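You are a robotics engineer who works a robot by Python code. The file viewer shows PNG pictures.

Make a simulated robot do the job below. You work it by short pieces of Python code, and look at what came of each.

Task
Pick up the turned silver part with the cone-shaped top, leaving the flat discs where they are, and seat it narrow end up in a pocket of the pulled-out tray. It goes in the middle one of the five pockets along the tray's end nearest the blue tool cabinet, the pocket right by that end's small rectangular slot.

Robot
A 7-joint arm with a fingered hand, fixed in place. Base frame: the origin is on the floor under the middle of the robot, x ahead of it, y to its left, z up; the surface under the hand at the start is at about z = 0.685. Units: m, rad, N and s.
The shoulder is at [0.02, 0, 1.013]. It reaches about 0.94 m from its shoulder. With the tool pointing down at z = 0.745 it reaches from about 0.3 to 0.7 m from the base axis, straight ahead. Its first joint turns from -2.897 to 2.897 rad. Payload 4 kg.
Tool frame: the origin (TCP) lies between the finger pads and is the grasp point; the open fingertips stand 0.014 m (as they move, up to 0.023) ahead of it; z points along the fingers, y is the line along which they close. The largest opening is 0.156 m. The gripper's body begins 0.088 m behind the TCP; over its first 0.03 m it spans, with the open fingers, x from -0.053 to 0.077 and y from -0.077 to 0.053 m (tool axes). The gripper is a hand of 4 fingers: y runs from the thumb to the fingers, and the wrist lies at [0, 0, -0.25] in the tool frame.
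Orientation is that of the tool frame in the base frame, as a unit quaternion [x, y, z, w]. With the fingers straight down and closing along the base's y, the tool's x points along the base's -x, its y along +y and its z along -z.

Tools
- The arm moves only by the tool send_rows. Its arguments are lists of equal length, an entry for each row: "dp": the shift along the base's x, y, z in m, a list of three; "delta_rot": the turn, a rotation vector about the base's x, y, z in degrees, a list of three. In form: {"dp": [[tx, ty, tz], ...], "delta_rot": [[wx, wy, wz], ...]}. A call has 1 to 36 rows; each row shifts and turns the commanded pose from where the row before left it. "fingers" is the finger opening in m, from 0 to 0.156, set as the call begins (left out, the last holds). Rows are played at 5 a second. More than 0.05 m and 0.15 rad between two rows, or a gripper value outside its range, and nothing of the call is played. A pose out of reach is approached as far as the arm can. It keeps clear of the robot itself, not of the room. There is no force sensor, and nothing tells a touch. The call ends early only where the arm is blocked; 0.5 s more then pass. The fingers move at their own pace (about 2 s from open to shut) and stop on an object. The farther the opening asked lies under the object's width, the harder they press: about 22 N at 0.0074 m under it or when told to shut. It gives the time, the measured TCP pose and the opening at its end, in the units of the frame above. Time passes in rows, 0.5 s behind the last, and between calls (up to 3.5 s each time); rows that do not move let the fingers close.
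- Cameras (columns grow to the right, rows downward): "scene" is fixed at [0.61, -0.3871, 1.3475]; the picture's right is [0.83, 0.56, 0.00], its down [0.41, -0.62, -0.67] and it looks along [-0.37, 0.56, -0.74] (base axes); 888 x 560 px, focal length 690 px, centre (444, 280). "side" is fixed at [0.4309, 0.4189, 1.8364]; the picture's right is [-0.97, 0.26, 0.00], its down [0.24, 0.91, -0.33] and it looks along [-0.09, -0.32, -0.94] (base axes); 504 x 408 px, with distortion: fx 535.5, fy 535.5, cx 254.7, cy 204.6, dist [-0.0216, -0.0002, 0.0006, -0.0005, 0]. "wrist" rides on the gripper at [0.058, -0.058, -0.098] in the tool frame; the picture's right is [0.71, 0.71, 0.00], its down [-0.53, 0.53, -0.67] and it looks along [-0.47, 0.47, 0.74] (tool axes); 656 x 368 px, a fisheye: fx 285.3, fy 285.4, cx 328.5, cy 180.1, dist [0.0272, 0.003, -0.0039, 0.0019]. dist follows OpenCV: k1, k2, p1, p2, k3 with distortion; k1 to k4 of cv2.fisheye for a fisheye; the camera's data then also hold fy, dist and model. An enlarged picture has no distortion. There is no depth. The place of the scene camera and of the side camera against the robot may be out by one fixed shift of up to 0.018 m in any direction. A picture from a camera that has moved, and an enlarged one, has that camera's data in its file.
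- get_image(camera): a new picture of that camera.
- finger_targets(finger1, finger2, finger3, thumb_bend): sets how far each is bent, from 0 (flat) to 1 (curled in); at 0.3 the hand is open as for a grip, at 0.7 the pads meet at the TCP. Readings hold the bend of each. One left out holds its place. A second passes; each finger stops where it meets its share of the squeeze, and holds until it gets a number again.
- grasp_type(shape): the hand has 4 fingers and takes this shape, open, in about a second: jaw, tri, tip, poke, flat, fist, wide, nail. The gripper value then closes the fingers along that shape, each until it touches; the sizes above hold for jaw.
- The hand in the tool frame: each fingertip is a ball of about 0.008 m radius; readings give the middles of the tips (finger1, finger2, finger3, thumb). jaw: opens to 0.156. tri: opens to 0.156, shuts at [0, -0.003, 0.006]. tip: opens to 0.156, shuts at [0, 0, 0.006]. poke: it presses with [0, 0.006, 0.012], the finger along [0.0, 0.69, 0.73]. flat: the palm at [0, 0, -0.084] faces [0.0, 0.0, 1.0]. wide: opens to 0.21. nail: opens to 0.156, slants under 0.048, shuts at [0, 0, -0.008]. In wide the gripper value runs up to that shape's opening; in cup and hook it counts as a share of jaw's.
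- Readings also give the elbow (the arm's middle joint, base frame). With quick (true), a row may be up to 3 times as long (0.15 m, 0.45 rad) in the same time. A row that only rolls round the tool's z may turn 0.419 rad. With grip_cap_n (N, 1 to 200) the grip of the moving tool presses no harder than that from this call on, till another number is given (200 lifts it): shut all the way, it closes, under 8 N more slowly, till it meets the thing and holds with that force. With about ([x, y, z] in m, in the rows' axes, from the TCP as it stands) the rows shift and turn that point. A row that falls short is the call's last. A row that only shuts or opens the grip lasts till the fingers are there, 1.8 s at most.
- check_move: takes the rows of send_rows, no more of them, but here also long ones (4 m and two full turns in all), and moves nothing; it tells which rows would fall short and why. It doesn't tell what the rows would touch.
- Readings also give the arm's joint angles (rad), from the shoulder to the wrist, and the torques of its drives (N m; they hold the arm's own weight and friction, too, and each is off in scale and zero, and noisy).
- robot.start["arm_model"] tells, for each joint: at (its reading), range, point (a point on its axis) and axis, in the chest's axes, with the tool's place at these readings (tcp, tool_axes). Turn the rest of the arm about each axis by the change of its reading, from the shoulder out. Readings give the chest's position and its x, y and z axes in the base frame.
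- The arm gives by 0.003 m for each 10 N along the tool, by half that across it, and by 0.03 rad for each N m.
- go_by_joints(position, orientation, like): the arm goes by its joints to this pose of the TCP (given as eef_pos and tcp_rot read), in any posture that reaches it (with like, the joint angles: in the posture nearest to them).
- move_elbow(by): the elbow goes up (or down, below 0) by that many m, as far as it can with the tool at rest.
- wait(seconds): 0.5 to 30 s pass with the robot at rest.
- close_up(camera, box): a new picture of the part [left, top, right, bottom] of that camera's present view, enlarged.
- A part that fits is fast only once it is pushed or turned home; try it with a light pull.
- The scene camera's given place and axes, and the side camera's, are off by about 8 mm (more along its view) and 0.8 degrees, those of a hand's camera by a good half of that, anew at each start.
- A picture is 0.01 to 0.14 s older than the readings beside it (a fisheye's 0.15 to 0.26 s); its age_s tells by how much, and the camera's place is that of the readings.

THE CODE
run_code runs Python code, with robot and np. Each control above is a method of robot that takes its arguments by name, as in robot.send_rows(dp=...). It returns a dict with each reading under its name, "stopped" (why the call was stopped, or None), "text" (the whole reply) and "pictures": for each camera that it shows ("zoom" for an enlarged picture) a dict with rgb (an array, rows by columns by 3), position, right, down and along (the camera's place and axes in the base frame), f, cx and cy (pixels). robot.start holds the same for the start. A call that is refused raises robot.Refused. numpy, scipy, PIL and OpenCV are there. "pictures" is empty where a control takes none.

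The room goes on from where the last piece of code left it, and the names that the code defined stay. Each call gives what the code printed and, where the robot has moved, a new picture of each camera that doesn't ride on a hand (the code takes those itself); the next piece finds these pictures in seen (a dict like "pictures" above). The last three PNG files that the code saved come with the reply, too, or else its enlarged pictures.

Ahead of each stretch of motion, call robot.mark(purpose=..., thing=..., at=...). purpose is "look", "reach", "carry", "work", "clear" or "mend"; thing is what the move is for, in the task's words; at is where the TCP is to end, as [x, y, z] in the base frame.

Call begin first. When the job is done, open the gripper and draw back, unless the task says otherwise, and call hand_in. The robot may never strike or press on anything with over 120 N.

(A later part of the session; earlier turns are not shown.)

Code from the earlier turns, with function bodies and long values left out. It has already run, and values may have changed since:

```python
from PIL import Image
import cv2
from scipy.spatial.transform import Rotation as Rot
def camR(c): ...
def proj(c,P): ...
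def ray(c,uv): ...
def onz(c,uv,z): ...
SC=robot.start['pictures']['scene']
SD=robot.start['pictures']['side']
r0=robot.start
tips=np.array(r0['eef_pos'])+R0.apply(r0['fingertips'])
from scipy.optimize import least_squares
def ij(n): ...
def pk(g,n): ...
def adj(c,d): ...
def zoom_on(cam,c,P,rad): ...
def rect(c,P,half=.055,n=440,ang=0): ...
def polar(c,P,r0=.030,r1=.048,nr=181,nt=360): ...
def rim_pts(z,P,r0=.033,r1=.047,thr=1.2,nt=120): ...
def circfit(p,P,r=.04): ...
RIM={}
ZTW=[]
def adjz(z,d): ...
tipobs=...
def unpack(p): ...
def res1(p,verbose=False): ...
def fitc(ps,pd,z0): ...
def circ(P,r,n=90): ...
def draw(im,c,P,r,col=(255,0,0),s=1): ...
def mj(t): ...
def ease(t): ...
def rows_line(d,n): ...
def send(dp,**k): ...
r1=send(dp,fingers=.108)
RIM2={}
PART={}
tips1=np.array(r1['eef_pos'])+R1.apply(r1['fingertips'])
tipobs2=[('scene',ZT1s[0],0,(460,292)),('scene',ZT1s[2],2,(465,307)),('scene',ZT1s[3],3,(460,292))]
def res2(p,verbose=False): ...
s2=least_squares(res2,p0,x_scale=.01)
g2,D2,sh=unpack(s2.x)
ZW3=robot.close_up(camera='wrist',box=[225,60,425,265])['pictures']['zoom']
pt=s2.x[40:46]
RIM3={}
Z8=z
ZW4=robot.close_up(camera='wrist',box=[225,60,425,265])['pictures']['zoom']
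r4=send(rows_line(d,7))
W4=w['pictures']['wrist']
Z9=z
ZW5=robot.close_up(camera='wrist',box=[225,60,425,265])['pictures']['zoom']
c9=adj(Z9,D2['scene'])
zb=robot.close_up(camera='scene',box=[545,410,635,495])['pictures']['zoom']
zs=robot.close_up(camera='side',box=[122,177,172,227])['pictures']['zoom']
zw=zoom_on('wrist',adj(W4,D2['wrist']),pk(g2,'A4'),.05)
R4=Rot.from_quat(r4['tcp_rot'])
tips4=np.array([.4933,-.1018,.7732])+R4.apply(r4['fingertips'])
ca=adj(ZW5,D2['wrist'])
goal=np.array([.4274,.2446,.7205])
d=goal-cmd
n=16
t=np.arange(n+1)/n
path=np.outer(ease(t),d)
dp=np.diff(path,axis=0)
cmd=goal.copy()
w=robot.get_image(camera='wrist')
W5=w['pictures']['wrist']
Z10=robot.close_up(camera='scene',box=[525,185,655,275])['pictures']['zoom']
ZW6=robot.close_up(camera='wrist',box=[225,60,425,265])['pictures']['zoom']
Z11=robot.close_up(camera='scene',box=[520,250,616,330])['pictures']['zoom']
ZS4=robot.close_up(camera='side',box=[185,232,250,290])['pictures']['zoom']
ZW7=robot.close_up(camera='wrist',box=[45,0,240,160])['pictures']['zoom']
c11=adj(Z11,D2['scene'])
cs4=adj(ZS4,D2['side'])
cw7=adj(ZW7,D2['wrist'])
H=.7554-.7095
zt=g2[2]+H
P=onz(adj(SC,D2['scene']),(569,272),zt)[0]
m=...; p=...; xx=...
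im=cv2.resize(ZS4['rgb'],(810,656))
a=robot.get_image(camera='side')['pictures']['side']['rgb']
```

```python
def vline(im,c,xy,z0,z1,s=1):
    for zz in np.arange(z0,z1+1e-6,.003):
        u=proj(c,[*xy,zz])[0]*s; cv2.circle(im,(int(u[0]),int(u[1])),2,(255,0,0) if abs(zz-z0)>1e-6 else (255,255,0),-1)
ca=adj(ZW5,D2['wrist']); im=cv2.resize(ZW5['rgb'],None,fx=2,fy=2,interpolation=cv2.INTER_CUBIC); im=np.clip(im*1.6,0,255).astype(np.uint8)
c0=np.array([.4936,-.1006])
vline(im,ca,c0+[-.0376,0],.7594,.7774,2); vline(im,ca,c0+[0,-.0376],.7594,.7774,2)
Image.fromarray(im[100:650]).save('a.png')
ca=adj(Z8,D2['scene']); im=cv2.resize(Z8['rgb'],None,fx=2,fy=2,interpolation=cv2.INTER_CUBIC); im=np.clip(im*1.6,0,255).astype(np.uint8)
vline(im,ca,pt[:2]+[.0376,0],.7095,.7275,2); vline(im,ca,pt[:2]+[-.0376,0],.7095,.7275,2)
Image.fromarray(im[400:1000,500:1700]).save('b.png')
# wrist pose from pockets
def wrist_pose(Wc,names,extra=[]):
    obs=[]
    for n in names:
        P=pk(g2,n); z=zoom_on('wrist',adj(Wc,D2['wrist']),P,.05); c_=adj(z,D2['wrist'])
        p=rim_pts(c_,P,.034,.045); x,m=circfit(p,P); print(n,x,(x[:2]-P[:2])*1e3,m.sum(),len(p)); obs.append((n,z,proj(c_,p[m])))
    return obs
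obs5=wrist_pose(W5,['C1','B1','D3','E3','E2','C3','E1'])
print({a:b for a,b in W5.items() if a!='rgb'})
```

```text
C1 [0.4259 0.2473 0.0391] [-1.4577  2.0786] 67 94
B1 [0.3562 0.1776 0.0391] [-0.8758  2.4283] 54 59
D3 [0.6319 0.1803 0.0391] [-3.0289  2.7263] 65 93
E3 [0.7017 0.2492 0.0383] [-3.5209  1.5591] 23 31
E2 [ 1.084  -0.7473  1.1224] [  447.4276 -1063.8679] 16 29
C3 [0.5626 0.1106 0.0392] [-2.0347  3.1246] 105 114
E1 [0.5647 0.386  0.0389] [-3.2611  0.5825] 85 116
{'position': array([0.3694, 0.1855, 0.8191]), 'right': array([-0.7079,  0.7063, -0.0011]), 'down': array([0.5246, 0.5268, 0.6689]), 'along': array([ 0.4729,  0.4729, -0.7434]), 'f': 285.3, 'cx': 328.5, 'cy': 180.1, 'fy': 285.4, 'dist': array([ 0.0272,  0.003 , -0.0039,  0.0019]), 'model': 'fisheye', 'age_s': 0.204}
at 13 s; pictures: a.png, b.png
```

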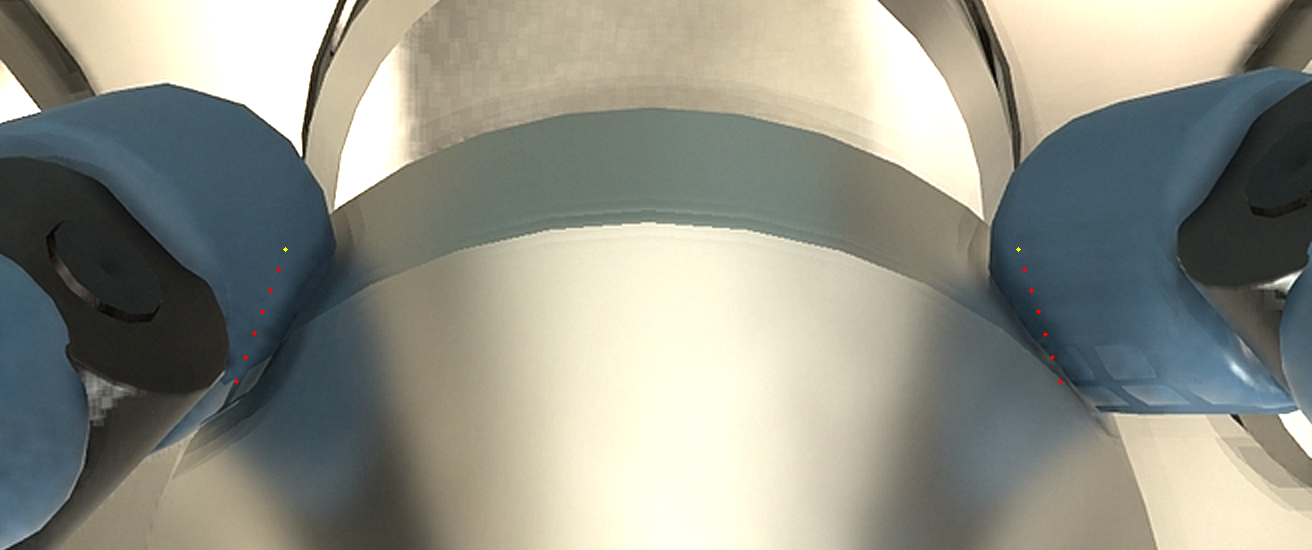

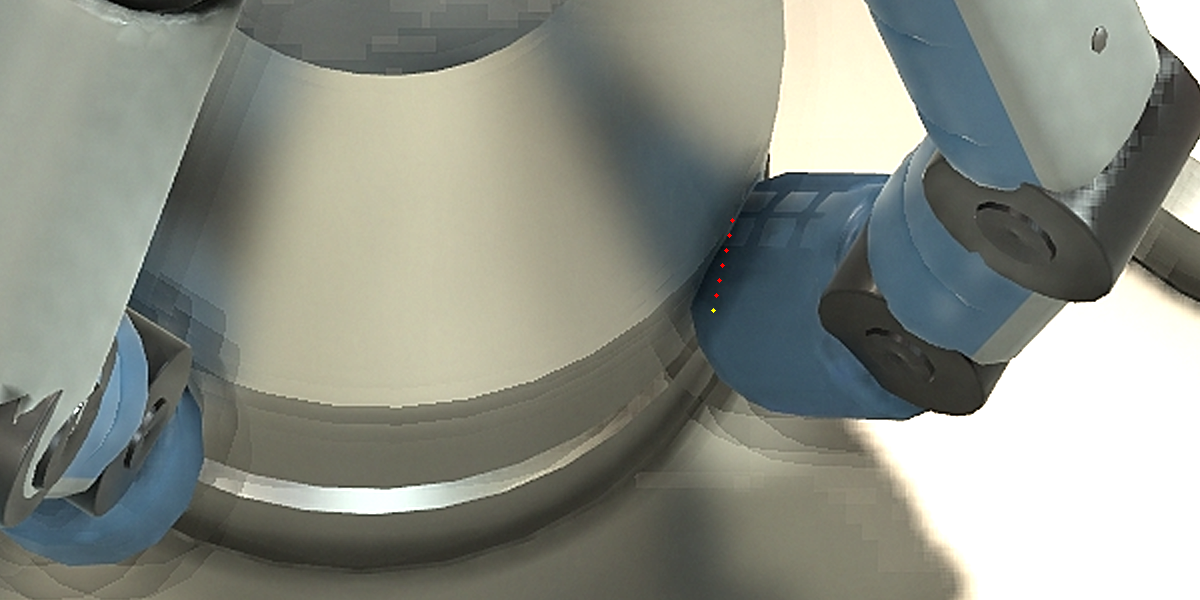

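```python
WV={'w0':[(n,z,uv) for (cam,n),(z,uv) in RIM.items() if cam=='wrist'],
    'w1':[(n,z,uv) for (cam,n),(z,uv) in RIM2.items()],
    'w2':[(n,z,uv) for n,(z,uv) in RIM3.items()],
    'w5':[o for o in obs5 if o[0] in('C1','B1','D3','C3','E1')]}
CMD={'w0':np.array([.3816,.2189,.8615]),'w1':np.array([.4912,-.0971,.8]),'w2':np.array([.4933,-.1018,.7235]),'w5':np.array([.4274,.2446,.7205])}
OFF=np.array([-.058,-.058,.098])
NOM=dict(right=np.array([-1,1,0])/2**.5); al=np.array([.473,.473,-.7433]); al/=np.linalg.norm(al); NOM['along']=al; NOM['down']=np.cross(al,NOM['right'])
def wcam(z,tcp,dw,e):
    c=dict(z); c.update(NOM); c['position']=tcp+OFF; return adj(c,dw+e)
keys=list(WV)
def res3(p,verbose=False):
    g,D,sh=unpack(p); out=[]; pt=p[28:34]; E={k:p[34+6*i:40+6*i] for i,k in enumerate(keys)}
    def cir(c,uv,P,r,nm,sg=.0002):
        q=onz(c,uv,P[2]); e=np.linalg.norm(q[:,:2]-P[:2],axis=1)-r
        e=np.clip(e,-.001,.001)+.2*e
        out.append(e/sg/np.sqrt(max(1,len(e)/8)))
        if verbose: print(nm,'%.2f %.2f'%(e.mean()*1e3,e.std()*1e3),end=' | ')
    for (cam,n),(z,uv) in RIM.items():
        if cam!='wrist': cir(adj(z,D[cam]),uv,pk(g,n),g[6],cam+n)
    for k in keys:
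        for n,z,uv in WV[k]: cir(wcam(z,CMD[k],D['wrist'],E[k]),uv,pk(g,n),g[6],k+n)
    for (cam,n),(z,uv) in PART.items():
        c=adj(z,D[cam]) if cam in D else wcam(z,CMD[cam],D['wrist'],E[cam])
        if n=='top': cir(c,uv,np.r_[pt[:2],pt[2]],pt[3],cam+n)
        elif cam!='w2': cir(c,uv,np.r_[pt[:2],pt[4]],pt[5],cam+n,.0004)
    for k,T,ob in(('w0',tips-r0['eef_pos'],tipobs),('w1',tips1-r1['eef_pos'],tipobs2)):
        for cam,z,i,uv in ob:
            c=adj(z,D[cam]) if cam!='wrist' else wcam(z,CMD[k],D['wrist'],E[k])
            d=ray(c,uv)[0]; v=T[i]+CMD[k]+E[k][:3]-c['position']; e=v-d*(v@d); out.append(e/.003)
    for cam in('scene','side'):
        out.append((D[cam][:3]-sh)/.006); out.append(D[cam][3:]/np.radians(.6))
    out.append(sh/.009); out.append(D['wrist'][:3]/.003); out.append(D['wrist'][3:]/np.radians(.35))
    for e in E.values(): out.append(e[:3]/.0005); out.append(e[3:]/.002)
    return np.concatenate(out)
p0=np.r_[s2.x[:28],s2.x[40:46],np.zeros(6*len(keys))]
s3=least_squares(res3,p0,x_scale=.01); g3,D3,sh=unpack(s3.x); res3(s3.x,True); print()
print(g3,np.degrees(g3[3])); print(D3,sh); pt3=s3.x[28:34]; print('part',pt3); E3={k:s3.x[34+6*i:40+6*i] for i,k in enumerate(keys)}; print(E3); print('A4',pk(g3,'A4'))
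ZS_=robot.close_up(camera='scene',box=[565,205,625,255])['pictures']['zoom']; Image.fromarray(ZS_['rgb']).save('a.png')
ZW8=robot.close_up(camera='wrist',box=[255,115,395,250])['pictures']['zoom']; Image.fromarray(cv2.resize(ZW8['rgb'],None,fx=1.5,fy=1.5,interpolation=cv2.INTER_CUBIC)).save('b.png')
```

```text
sceneA1 0.01 0.07 | sceneB1 0.04 0.07 | sceneE1 0.04 0.13 | sceneA2 0.01 0.07 | sceneC2 -0.01 0.10 | sceneE2 0.04 0.13 | sceneC3 0.02 0.07 | sceneC4 0.01 0.08 | sceneE3 0.02 0.13 | sceneD4 -0.04 0.16 | sideC1 0.01 0.08 | sideD1 -0.08 0.07 | sideD2 -0.07 0.07 | sideE2 -0.07 0.11 | sideC3 -0.04 0.12 | sideE3 -0.10 0.08 | sideC4 0.03 0.07 | sideE4 -0.06 0.09 | sideC5 0.02 0.07 | sideE5 -0.06 0.08 | sideC6 -0.09 0.11 | sideD6 -0.09 0.08 | w0C1 0.03 0.08 | w0D1 -0.16 0.18 | w0C2 0.00 0.09 | w0D2 -0.13 0.18 | w1A1 -0.01 0.12 | w1A2 0.00 0.12 | w1C4 0.11 0.32 | w1D4 0.18 0.31 | w2A2 -0.00 0.17 | w2B2 -0.08 0.12 | w2C4 0.32 0.41 | w5C1 0.04 0.20 | w5B1 -0.01 0.06 | w5D3 0.03 0.16 | w5C3 0.08 0.28 | w5E1 0.05 0.19 | w1top -0.01 0.14 | w1base 0.05 0.16 | scenetop -0.02 0.20 | scenebase 0.02 0.35 | sidetop 0.00 0.09 | sidebase 0.09 0.58 | w2top 0.03 0.22 | 
[0.4269 0.2472 0.6939 0.7859 0.1002 0.0981 0.0397] 45.0282785990187
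{'scene': array([ 0.0197, -0.0112,  0.0148, -0.017 , -0.0062, -0.001 ]), 'side': array([ 0.0138, -0.0004,  0.0037,  0.0039,  0.0098,  0.0014]), 'wrist': array([-0.0023, -0.0004, -0.0007, -0.0048,  0.0065,  0.0033])} [ 0.0137 -0.0047  0.0076]
part [ 0.4938 -0.1026  0.7535  0.021   0.7254  0.0379]
{'w0': array([-0.0001,  0.    , -0.0005, -0.0005,  0.0006, -0.0003]), 'w1': array([ 0.0001,  0.001 , -0.0001,  0.0007,  0.0006,  0.0006]), 'w2': array([-0.0002, -0.0008,  0.0008, -0.001 ,  0.0009,  0.0009]), 'w5': array([ 0.0003, -0.0003, -0.0002,  0.0003, -0.0014, -0.0008])}
A4 [ 0.4935 -0.1026  0.6939]
at 13 s; pictures: a.png, b.png
```

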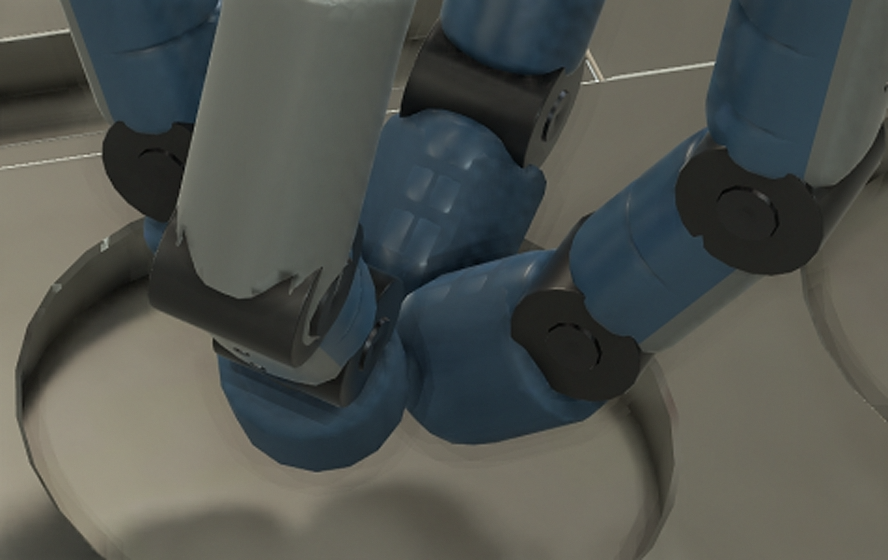

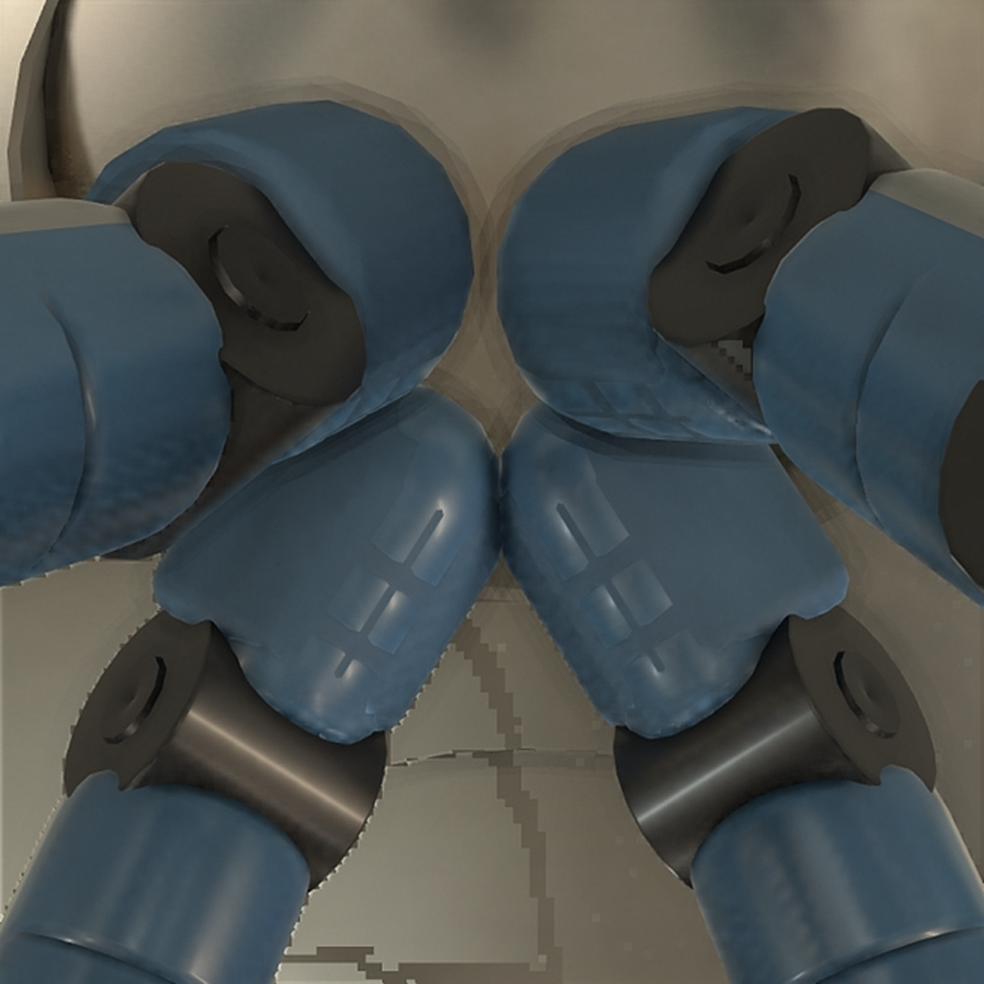

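```python
from scipy.optimize import minimize_scalar
def S(z): return adj(z,D3['scene'])
Ew=lambda k:E3[k]
e_g=E3['w2']+np.array([.0004,0,-.0011,0,0,0])
poses={
 'shut':dict(tcp=CMD['w5']+E3['w5'][:3],obs=[(S(ZS_),np.array([(552,251),(500,260),(440,276),(412,293),(398,315),(408,412),(425,434),(455,444),(490,442),(560,426)],float),(574,346)),
        (wcam(ZW8,CMD['w5'],D3['wrist'],E3['w5']),np.array([(185,535),(425,386),(462,405),(487,440),(497,470),(450,625),(410,700)])/1.5,(133/1.5,698/1.5))],x0=[.03,.005,1.0]),
 'start':dict(tcp=CMD['w0']+E3['w0'][:3],obs=[(S(ZT2),np.array([(347,800),(346,840),(357,882),(392,910),(432,918),(475,910),(510,882),(524,840),(529,780)],float)-[0,560],(396,163)),
        (wcam(ZTW[2],CMD['w0'],D3['wrist'],E3['w0']),np.array([(195,1060),(215,995),(240,955),(290,928),(340,915),(390,925),(425,960),(445,1005),(445,1050),(436,1100)],float)-[0,656],(222,509))],x0=[.084,.012,0]),
 'grip':dict(tcp=CMD['w2']+e_g[:3],obs=[(S(Z8),(np.array([(860,174),(790,172),(760,182),(700,285),(692,310),(700,355),(722,390),(770,413),(850,418)],float)+[500,400])/2,((897+500)/2,(355+400)/2)),
        (wcam(ZW4,CMD['w2'],D3['wrist'],e_g),np.array([(80,518),(106,458)],float),(68,575))],x0=[.055,.008,.8]),
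}
def shp(q,u,v,w):
    a,b,u0,d,pw,v0,tap=q
    k=1+tap*(u-.012)
    return (((((v-v0)/(b*k))**2+(w/(a*k))**2)**(pw/2))+(np.maximum(0,u-u0)/d)**pw)**(1/pw)
def frame(tcp,x):
    r,z,al,y=x; o=tcp+np.array([r,y,z]); U=np.array([-np.sin(al),0,-np.cos(al)]); V=np.array([-np.cos(al),0,np.sin(al)]); return o,U,V
def resf(p):
    q=p[:7]; wp=p[7]; out=[]
    for i,(k,ps) in enumerate(poses.items()):
        o,U,V=frame(ps['tcp'],p[8+4*i:12+4*i])
        for c,uv,pin in ps['obs']:
            d=ray(c,pin)[0]; v=o+[0,-wp,0]-c['position']; out.append((v-d*(v@d))*2)
            dd=ray(c,uv); t0=(o+U*.012-c['position'])@dd.T; T=t0[:,None]+np.linspace(-.025,.025,251)[None]
            X=c['position']+dd[:,None,:]*T[...,None]-o
            f=shp(q,X@U,X@V,X[...,1]); f=f+np.maximum(0,.002-X@U)*200
            out.append((f.min(1)-1)*.009)
        out.append([p[11+4*i]*.2])
    out.append([(q[4]-2.5)*1e-4,q[5]*.1,q[6]*1e-5])
    return np.concatenate(out)
p0=np.r_[.0105,.0095,.015,.008,2.5,0,0,.009,np.concatenate([np.r_[ps['x0'],0] for ps in poses.values()])]
sf=least_squares(resf,p0,x_scale=np.r_[[.001]*4,.3,.001,3,.001,[.001,.001,.05,.001]*3]); print(sf.x[:8],np.sqrt((sf.fun**2).mean())*1e3)
import matplotlib; matplotlib.use('Agg'); import matplotlib.pyplot as plt
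fig,ax=plt.subplots(figsize=(13,6))
for i,(k,ps) in enumerate(poses.items()):
    x=sf.x[8+4*i:12+4*i]; o,U,V=frame(np.zeros(3),x)
    uu,vv=np.meshgrid(np.linspace(.002,.035,200),np.linspace(-.015,.015,200)); m=shp(sf.x[:7],uu,vv,0*uu)<1
    X=o+uu[m][:,None]*U+vv[m][:,None]*V; ax.plot(X[:,0]*1e3,X[:,2]*1e3,'.',ms=1); ax.plot(o[0]*1e3,o[2]*1e3,'ko')
    j=X[:,0].argmin(); print(k,x,np.degrees(x[2]),'inner',X[j],'lowest',X[X[:,2].argmin()])
for r_,z_ in((10.3,-7.2),(42.3,-6.3),(86.2,-6.2)): ax.add_patch(plt.Circle((r_,z_),8,fill=False))
zt_=poses['grip']['tcp'][2]; ax.plot(np.array([0,.0379,.0379,.021,0])*1e3,(np.array([g3[2]+.0131,g3[2]+.0131,pt3[4],pt3[2],pt3[2]])-zt_)*1e3,'r'); ax.set_aspect('equal'); ax.grid(); fig.savefig('a.png')
```

```text
[  0.1404   0.1461 -24.8757  24.9073   2.5     -0.       0.0557   0.0067] 0.11093825314212476
Traceback (most recent call last):
  File "code21", line 35, in <module>
    import matplotlib; matplotlib.use('Agg'); import matplotlib.pyplot as plt
    ^^^^^^^^^^^^^^^^^
ModuleNotFoundError: No module named 'matplotlib'
at 13 s; pictures: none, as the robot has not moved
```

```python
def cloud(q):
    a,b,u0,d,pw,v0,tap=q; ph=np.linspace(0,np.pi/2,30); th=np.linspace(0,2*np.pi,72,endpoint=False)
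    u=np.r_[.005,u0+d*np.sin(ph)**(2/pw)]; s=np.r_[1,np.abs(np.cos(ph))**(2/pw)]*(1+tap*(u-.012))
    return np.repeat(u,72),(v0+b*np.outer(s,np.cos(th))).ravel(),(a*np.outer(s,np.sin(th))).ravel()
ang=np.linspace(0,2*np.pi,360,endpoint=False); DIR=np.stack([np.cos(ang),np.sin(ang)],1)
def resf(p):
    q=p[:7]; wp=p[7]; out=[]; u,v_,w_=cloud(q)
    for i,(k,ps) in enumerate(poses.items()):
        o,U,V=frame(ps['tcp'],p[8+4*i:12+4*i]); X=o+u[:,None]*U+v_[:,None]*V+w_[:,None]*np.array([0,1,0])
        for c,uv,pin in ps['obs']:
            d=ray(c,pin)[0]; v=o+[0,-wp,0]-c['position']; out.append((v-d*(v@d))*2)
            h=(proj(c,X)@DIR.T).max(0); sd=(uv@DIR.T-h).max(1); out.append(sd*((o-c['position'])@c['along'])/c['f'])
        out.append([p[11+4*i]*.2])
    out.append([(q[4]-2.5)*1e-4,q[5]*.1,q[6]*1e-5])
    return np.concatenate(out)
lb=np.r_[.005,.005,.005,.003,1.5,-.003,-30,.004,[-1,-1,-1,-1]*3]; ub=np.r_[.015,.015,.03,.02,5,.003,10,.015,[1,1,2,1]*3]
sf=least_squares(resf,p0,bounds=(lb,ub),x_scale=np.r_[[.001]*4,.3,.001,3,.001,[.001,.001,.05,.001]*3],diff_step=None); print(sf.x[:8],np.sqrt((sf.fun**2).mean())*1e3)
im=np.full((600,1300,3),255,np.uint8); tp=lambda r,z:(int(50+r*11000),int(380-z*11000))
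for i,(k,ps) in enumerate(poses.items()):
    x=sf.x[8+4*i:12+4*i]; o,U,V=frame(np.zeros(3),x); u,v_,w_=cloud(sf.x[:7]); X=o+u[:,None]*U+v_[:,None]*V
    cv2.polylines(im,[cv2.convexHull(np.array([tp(a,b) for a,_,b in X]))],True,(0,0,255),2); cv2.circle(im,tp(o[0],o[2]),4,(0,0,0),-1)
    print(k,x,np.degrees(x[2]),'inner',X[X[:,0].argmin()],'lowest',X[X[:,2].argmin()])
for r_,z_ in((.0103,-.0072),(.0423,-.0063),(.0862,-.0062)): cv2.circle(im,tp(r_,z_),88,(0,160,0),1)
zt_=poses['grip']['tcp'][2]; cv2.polylines(im,[np.array([tp(a,b-zt_) for a,b in zip([0,.0379,.0379,.021,0],[g3[2]+.0131,g3[2]+.0131,pt3[4],pt3[2],pt3[2]])])],False,(255,0,0),2)
Image.fromarray(im).save('a.png')
```

```text
[ 0.0102  0.01    0.0193  0.0104  2.1657 -0.0021  5.8546  0.0078] 0.2880866275422519
shut [0.027  0.0096 0.8011 0.0005] 45.89941679871057 inner [ 0.0037  0.0005 -0.0052] lowest [ 0.015   0.0005 -0.0163]
start [ 0.0823  0.0154 -0.1824  0.0015] -10.447891834704798 inner [0.0759 0.0015 0.0092] lowest [ 0.0872  0.0015 -0.0137]
grip [0.0572 0.0103 0.6835 0.0013] 39.160208494347465 inner [ 0.0358  0.0013 -0.0061] lowest [ 0.0473  0.0013 -0.0169]
at 13 s; pictures: a.png
```

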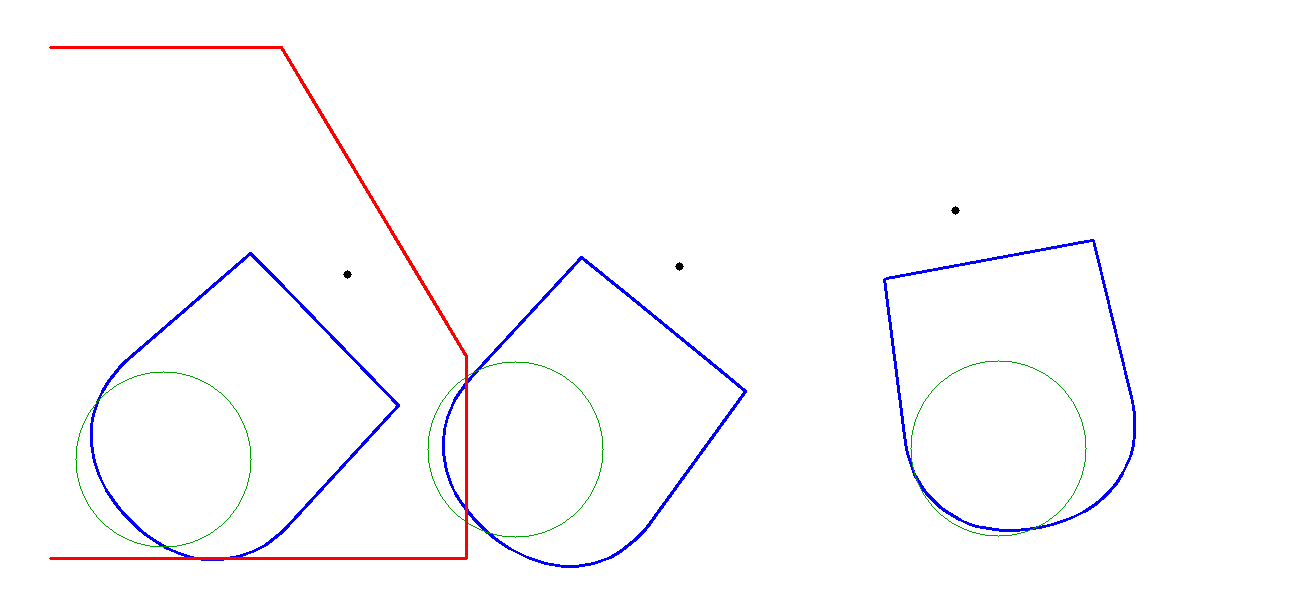

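```python
H3=pt3[2]-(g3[2]+.0131); HF=pt3[4]-(g3[2]+.0131); print('height',H3,'flank',HF)
P=np.array([.447,.145,g3[2]+H3]); est=[]
for nm,c in(('scene',adj(Z11,D3['scene'])),('side',adj(ZS4,D3['side'])),('wrist',wcam(ZW7,CMD['w5'],D3['wrist'],E3['w5']))):
    p=rim_pts(c,P,.017,.026,thr=.8); xx,m=circfit(p,P); print(nm,xx,m.sum()); est.append(xx[:2])
PP=np.mean(est[:2],0); print(PP)
goal=np.array([PP[0]-.0003,PP[1]+.0005,.7127]); n=20; t=np.arange(n+1)/n
sm=lambda a,b:ease(np.clip((t-a)/(b-a),0,1))
zt=.772
path=cmd+np.outer(sm(.17,.72),np.r_[(goal-cmd)[:2],0]); path[:,2]=cmd[2]+(zt-cmd[2])*sm(0,.36)+(goal[2]-zt)*sm(.54,1)
# clearance of fingertip / knuckle balls to the part
prof=np.array([(r,z) for r,z in zip(np.r_[np.full(10,.0379),np.linspace(.0379,.021,20),np.linspace(.021,0,10)],np.r_[np.linspace(0,HF,10),np.linspace(HF,H3,20),np.full(10,H3)]+g3[2])])
for i,p_ in enumerate(path):
    op=min(.1,.003+.078*(i*.2+.35)); r=op/2+.008; best=1
    for a in((1,0),(0,1),(-1,0),(0,-1)):
        for dr,dz,rad in((.003,-.006,.011),(.014,.01,.011),(.028,.03,.012)):
            q=p_+np.r_[np.array(a)*(r+dr),dz]; rr=np.linalg.norm(q[:2]-PP); best=min(best,np.linalg.norm(prof-[rr,q[2]],axis=1).min()-rad)
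    print(i,p_,round(best*1e3,1))
dp=np.diff(path,axis=0); print(robot.check_move(dp=dp.tolist(),delta_rot=np.zeros_like(dp).tolist())['text'])
```

```text
height 0.04647877129953992 flank 0.018359217510507397
scene [0.447  0.1459 0.0211] 74
side [0.4471 0.1459 0.0211] 71
wrist [0.4465 0.1463 0.0209] 78
[0.4471 0.1459]
0 [0.4274 0.2446 0.7205] 19.3
1 [0.4274 0.2446 0.7229] 14.4
2 [0.4274 0.2446 0.7297] 13.4
3 [0.4274 0.2446 0.7396] 12.5
4 [0.4275 0.2439 0.7507] 11.8
5 [0.4284 0.2396 0.761 ] 11.1
6 [0.4299 0.2317 0.7686] 12.9
7 [0.4321 0.2209 0.7719] 14.5
8 [0.4346 0.208  0.772 ] 14.6
9 [0.4374 0.1941 0.772 ] 14.6
10 [0.4401 0.1804 0.772 ] 15.4
11 [0.4425 0.1678 0.7719] 20.5
12 [0.4446 0.1575 0.7695] 25.7
13 [0.446  0.1503 0.764 ] 28.6
14 [0.4467 0.1468 0.756 ] 27.5
15 [0.4468 0.1464 0.7464] 22.8
16 [0.4468 0.1464 0.7363] 17.7
17 [0.4468 0.1464 0.7269] 13.2
18 [0.4468 0.1464 0.7194] 11.6
19 [0.4468 0.1464 0.7144] 11.6
20 [0.4468 0.1464 0.7127] 11.6
every row is in reach
fingertips at the last pose, as now bent (base frame): [[0.436, 0.145, 0.706], [0.446, 0.155, 0.705], [0.456, 0.146, 0.706], [0.446, 0.134, 0.707]]
at 13 s; pictures: scene, side
```

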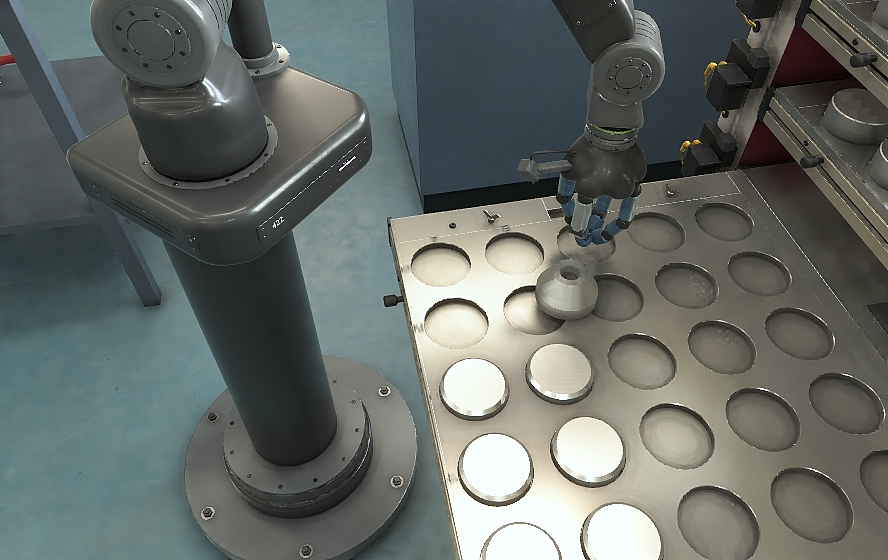

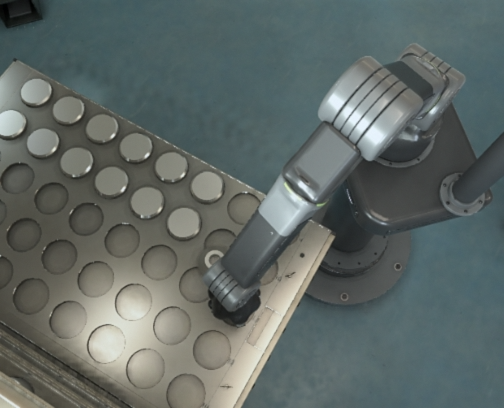

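```python
robot.mark(purpose='mend',thing='turned silver part with the cone-shaped top',at=goal.tolist())
r6=send(dp,fingers=.098); cmd=goal.copy()
w=robot.get_image(camera='wrist'); W6=w['pictures']['wrist']; print(W6['position'],W6['age_s'])
Image.fromarray(W6['rgb']).resize((1312,736),Image.LANCZOS).save('a.png')
Z12=robot.close_up(camera='scene',box=[500,245,640,335])['pictures']['zoom']; Image.fromarray(Z12['rgb']).save('b.png')
ZW9=robot.close_up(camera='wrist',box=[225,60,425,265])['pictures']['zoom']
c=wcam(ZW9,cmd,D3['wrist'],np.zeros(6)); P=np.r_[PP,g3[2]+H3]; p=rim_pts(c,P,.018,.024,thr=.8); xx,m=circfit(p,P); print('top',xx,m.sum())
for n in['C1','D2','C3','D3','B3','D1']:
    P=pk(g3,n)
    try:
        z=zoom_on('wrist',wcam(W6,cmd,D3['wrist'],np.zeros(6)),P,.05); c_=wcam(z,cmd,D3['wrist'],np.zeros(6))
        p=rim_pts(c_,P,.035,.045); x,m=circfit(p,P); print(n,x,(x[:2]-P[:2])*1e3,m.sum(),len(p))
    except Exception as e: print(n,e)
Image.fromarray(np.hstack([ZW3['rgb'],ZW9['rgb']])).save('c.png')
```

```text
t: 17.7
eef_pos: [0.4452, 0.1463, 0.7138]
tcp_rot: [0.001, 1.0, 0.0, 0.001]
gripper_width: 0.0982
shape: jaw
bend: [0.45, 0.45, 0.45, 0.46]
fingertips: [[0.056, -0.0007, 0.0056], [-0.0004, 0.0568, 0.0063], [-0.0566, -0.0005, 0.0057], [-0.0002, -0.0568, 0.0074]]
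joint angles: [-0.422, 0.642, -0.106, 1.939, 0.119, 0.564, -1.333]
joint torques: [0.54, -13.63, -1.6, -5.34, -0.29, -0.05, -0.2]
elbow: [0.2259, 0.0903, 1.25]
joints allow a turn about the tool's z of: [5.061, -2.443]
chest position: [0.0005, -0.0002, 1.0129]
chest axes: [[1.0, 0.0, 0.0], [0.0, 1.0, 0.0], [0.0, 0.0, 1.0]]
[0.3884 0.0876 0.8119] 0.185
top [0.4471 0.1454 0.0209] 81
C1 [0.4274 0.2468 0.0398] [ 0.5541 -0.3475] 36 68
D2 [0.567  0.2479 0.0396] [-0.1194 -0.7679] 97 112
C3 [0.5657 0.1081 0.0397] [ 0.0342 -0.3427] 48 54
D3 [0.636  0.179  0.0396] [-0.5043 -0.3812] 31 70
B3 [0.4974 0.0383 0.0419] [2.5244 0.6887] 31 75
D1 [0.4979 0.3172 0.0395] [ 0.1966 -0.8876] 57 95
at 18 s; pictures: scene, side, a.png, b.png, c.png
```

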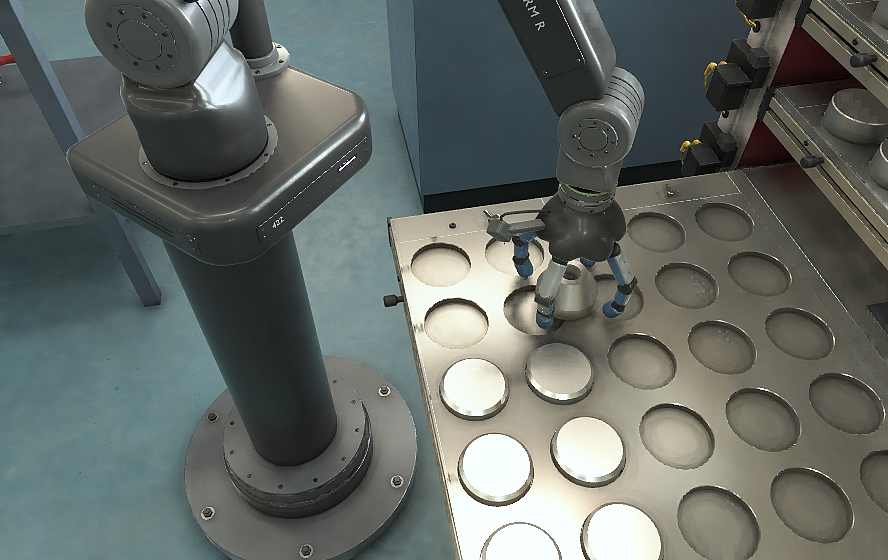

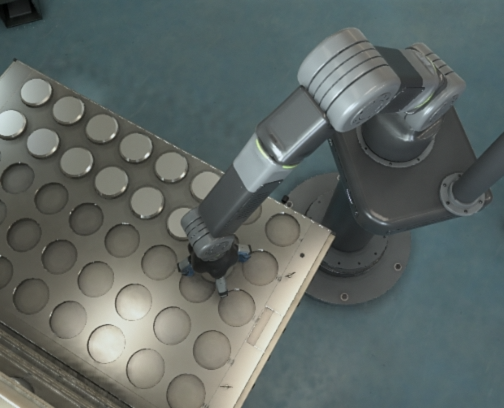

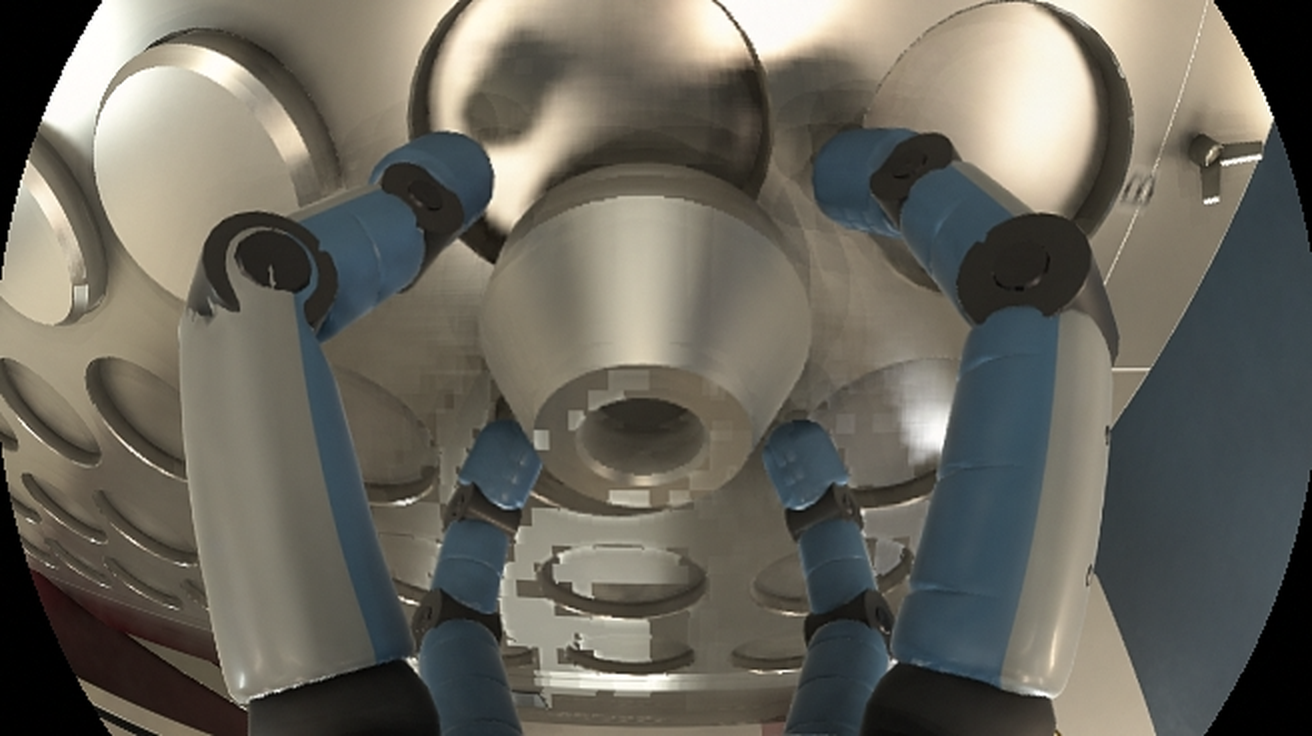

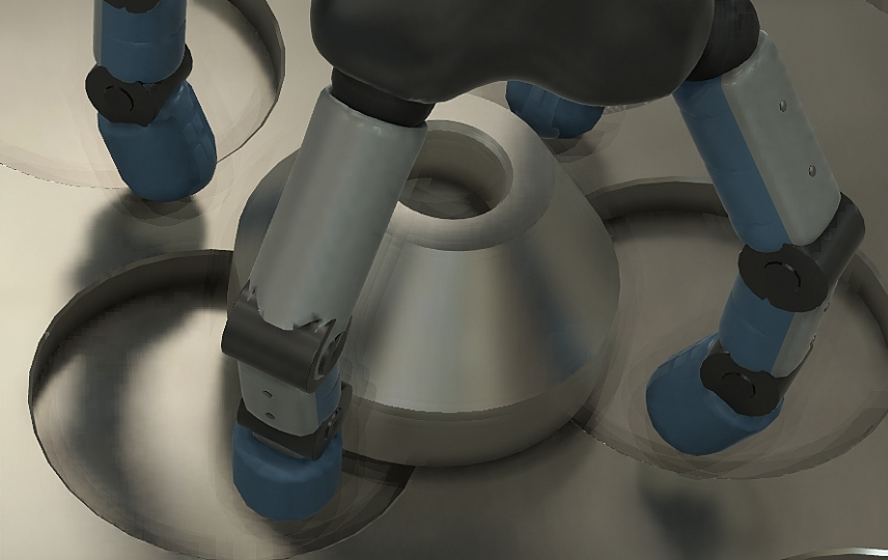

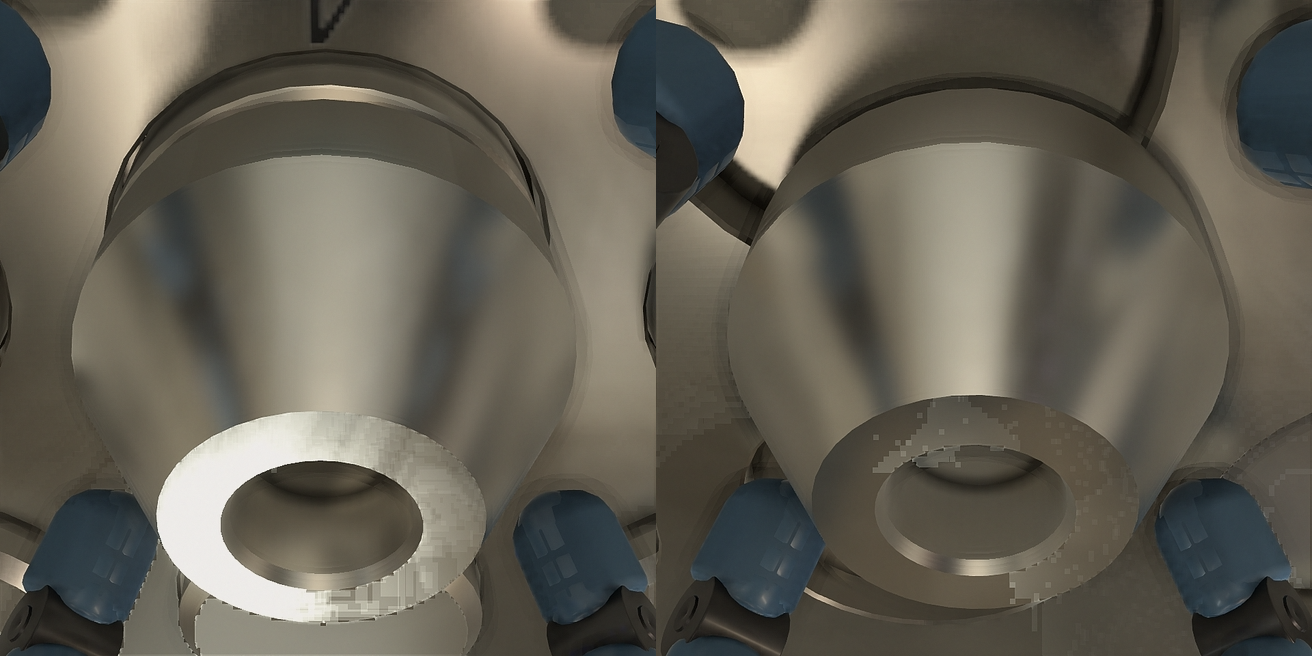

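```python
def pose_fit(obs,x0,zfix=None):
    # obs: list of (zoom, uv, P, r)
    def f(e):
        out=[]
        for z,uv,P,r in obs:
            q=onz(wcam(z,x0,D3['wrist'],e),uv,P[2]); d=np.linalg.norm(q[:,:2]-P[:2],axis=1)-r; out.append(d/.0002/np.sqrt(max(1,len(d)/8)))
        return np.concatenate(out+[e[:3]/.003,e[3:]/.004])
    return least_squares(f,np.zeros(6),x_scale=.001,loss='soft_l1').x
def get_obs(Wc,x0,names):
    obs=[]
    for n in names:
        P=pk(g3,n); z=zoom_on('wrist',wcam(Wc,x0,D3['wrist'],np.zeros(6)),P,.05); c_=wcam(z,x0,D3['wrist'],np.zeros(6))
        p=rim_pts(c_,P,.036,.044); x,m=circfit(p,P)
        ok=abs(x[2]-g3[6])<.0008 and m.sum()>25; print(n,(x[:2]-P[:2])*1e3,round(x[2],4),m.sum(),ok)
        if ok: obs.append((z,proj(c_,p[m]),P,g3[6]))
    return obs
obs6=get_obs(W6,cmd,['B1','B2','C1','D2','C3','D1','C4'])
c=wcam(ZW9,cmd,D3['wrist'],np.zeros(6)); P=np.r_[PP,g3[2]+H3]; p=rim_pts(c,P,.018,.024,thr=.8); xx,m=circfit(p,P); obs6.append((ZW9,proj(c,p[m]),P,pt3[3]))
e6=pose_fit(obs6,cmd); print('hand error',e6)
ps=dict(tcp=cmd+e6[:3],obs=[(S(Z12),np.array([(700,341),(660,368),(648,392),(648,420),(662,445),(690,456),(720,453),(765,428)],float),(737,388)),
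   (wcam(ZW9,cmd,D3['wrist'],e6),np.array([(42,555),(66,500),(94,482),(119,480),(145,488)],float),(27,605))])
u,v_,w_=cloud(sf.x[:7])
def f1(x):
    out=[]; o,U,V=frame(ps['tcp'],x); X=o+u[:,None]*U+v_[:,None]*V+w_[:,None]*np.array([0,1,0])
    for c,uv,pin in ps['obs']:
        d=ray(c,pin)[0]; v=o+[0,-sf.x[7],0]-c['position']; out.append((v-d*(v@d))*2)
        h=(proj(c,X)@DIR.T).max(0); out.append((uv@DIR.T-h).max(1)*((o-c['position'])@c['along'])/c['f'])
    return np.concatenate(out)
s=least_squares(f1,[.068,.011,.5,0],x_scale=[.001,.001,.05,.001]); o,U,V=frame(ps['tcp'],s.x); X=o+u[:,None]*U+v_[:,None]*V
print(s.x,np.sqrt((s.fun**2).mean()),'lowest over tray',X[:,2].min()-g3[2],'inner over tray',X[X[:,0].argmin(),2]-g3[2])
z=robot.close_up(camera='scene',box=[505,252,545,292])['pictures']['zoom']; Image.fromarray(z['rgb']).save('a.png')
```

```text
B1 [ 0.4958 -0.2696] 0.0397 80 True
B2 [ 0.3575 -0.2749] 0.0396 64 True
C1 [ 0.6783 -0.416 ] 0.0398 39 True
D2 [-0.1128 -0.757 ] 0.0396 93 True
C3 [ 0.0168 -0.2865] 0.0396 46 True
D1 [ 0.2084 -0.8649] 0.0395 59 True
C4 [-0.1443  0.3533] 0.0399 68 True
hand error [-0.0004  0.0002  0.0002  0.0001 -0.0002  0.0002]
[0.068  0.0125 0.5021 0.0008] 0.0006165352023919658 lowest over tray 0.0027554530555339296 inner over tray 0.01310608595606333
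at 18 s; pictures: a.png
```

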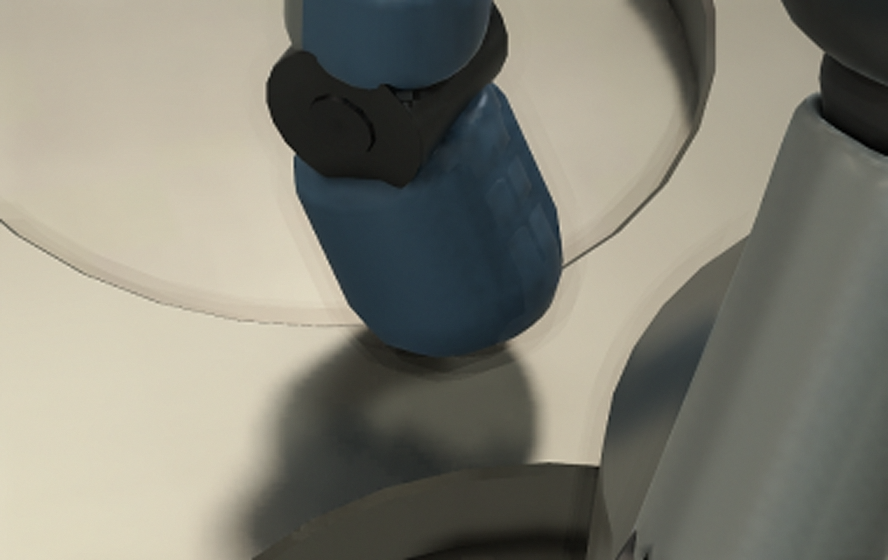

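```python
d=np.array([0,0,-.001])
robot.mark(purpose='mend',thing='turned silver part with the cone-shaped top',at=(cmd+d).tolist())
r7=send(np.vstack([d,np.zeros((7,3))]),fingers=0.0); cmd=cmd+d
w=robot.get_image(camera='wrist'); W7=w['pictures']['wrist']; print(W7['position'],W7['age_s'])
Z13=robot.close_up(camera='scene',box=[500,245,640,335])['pictures']['zoom']; Image.fromarray(Z13['rgb']).save('b.png')
ZW10=robot.close_up(camera='wrist',box=[225,60,425,265])['pictures']['zoom']
Image.fromarray(np.hstack([ZW4['rgb'],ZW10['rgb']])).save('c.png')
obs7=get_obs(W7,cmd,['B1','B2','C1','D2','C3','D1','C4']); e7=pose_fit(obs7,cmd); print('hand error',e7)
def part_top(z,x0,e,guess):
    c=wcam(z,x0,D3['wrist'],e); p=rim_pts(c,guess,.018,.024,thr=.8); xx,m=circfit(p,guess); uv=proj(c,p[m])
    def f(x):
        q=onz(c,uv,x[2]); return np.linalg.norm(q[:,:2]-x[:2],axis=1)-pt3[3]
    s=least_squares(f,np.r_[xx[:2],guess[2]],x_scale=.001); print('part top',s.x,'at fixed z',xx,m.sum()); return s.x,xx
part_top(ZW9,cmd-d,e6,np.r_[PP,g3[2]+H3])
part_top(ZW10,cmd,e7,np.r_[PP,g3[2]+H3])
```

```text
t: 20.2
eef_pos: [0.4469, 0.1464, 0.7121]
tcp_rot: [0.001, 1.0, 0.001, 0.0]
gripper_width: 0.0697
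shape: jaw
bend: [0.53, 0.53, 0.53, 0.52]
fingertips: [[0.0415, 0.0018, 0.0066], [0.0006, 0.0421, 0.0055], [-0.0425, 0.0017, 0.0059], [-0.0003, -0.0419, 0.0064]]
joint angles: [-0.421, 0.648, -0.105, 1.936, 0.119, 0.562, -1.335]
joint torques: [-0.42, -15.25, -2.5, -6.64, -0.37, 0.09, -0.18]
elbow: [0.2267, 0.0909, 1.2527]
joints allow a turn about the tool's z of: [5.061, -2.443]
chest position: [0.0005, -0.0002, 1.0129]
chest axes: [[1.0, 0.0, 0.0], [0.0, 1.0, 0.0], [0.0, 0.0, 1.0]]
[0.389  0.0871 0.811 ] 0.201
B1 [-0.3952  2.1304] 0.0403 77 True
B2 [0.734  1.0331] 0.0403 66 True
C1 [0.9287 3.1732] 0.0403 31 True
D2 [2.6895 3.2076] 0.0403 64 True
C3 [3.3615 0.8221] 0.0408 41 False
D1 [1.5989 3.9945] 0.0402 35 True
C4 [4.2966 0.1637] 0.0404 65 True
hand error [-0.0002 -0.0009 -0.0019  0.0011 -0.0004 -0.0006]
part top [0.4471 0.146  0.7401] at fixed z [0.4468 0.1458 0.0209] 81
part top [0.447  0.1472 0.7399] at fixed z [0.4466 0.1467 0.0209] 86
at 20 s; pictures: scene, side, b.png, c.png
```

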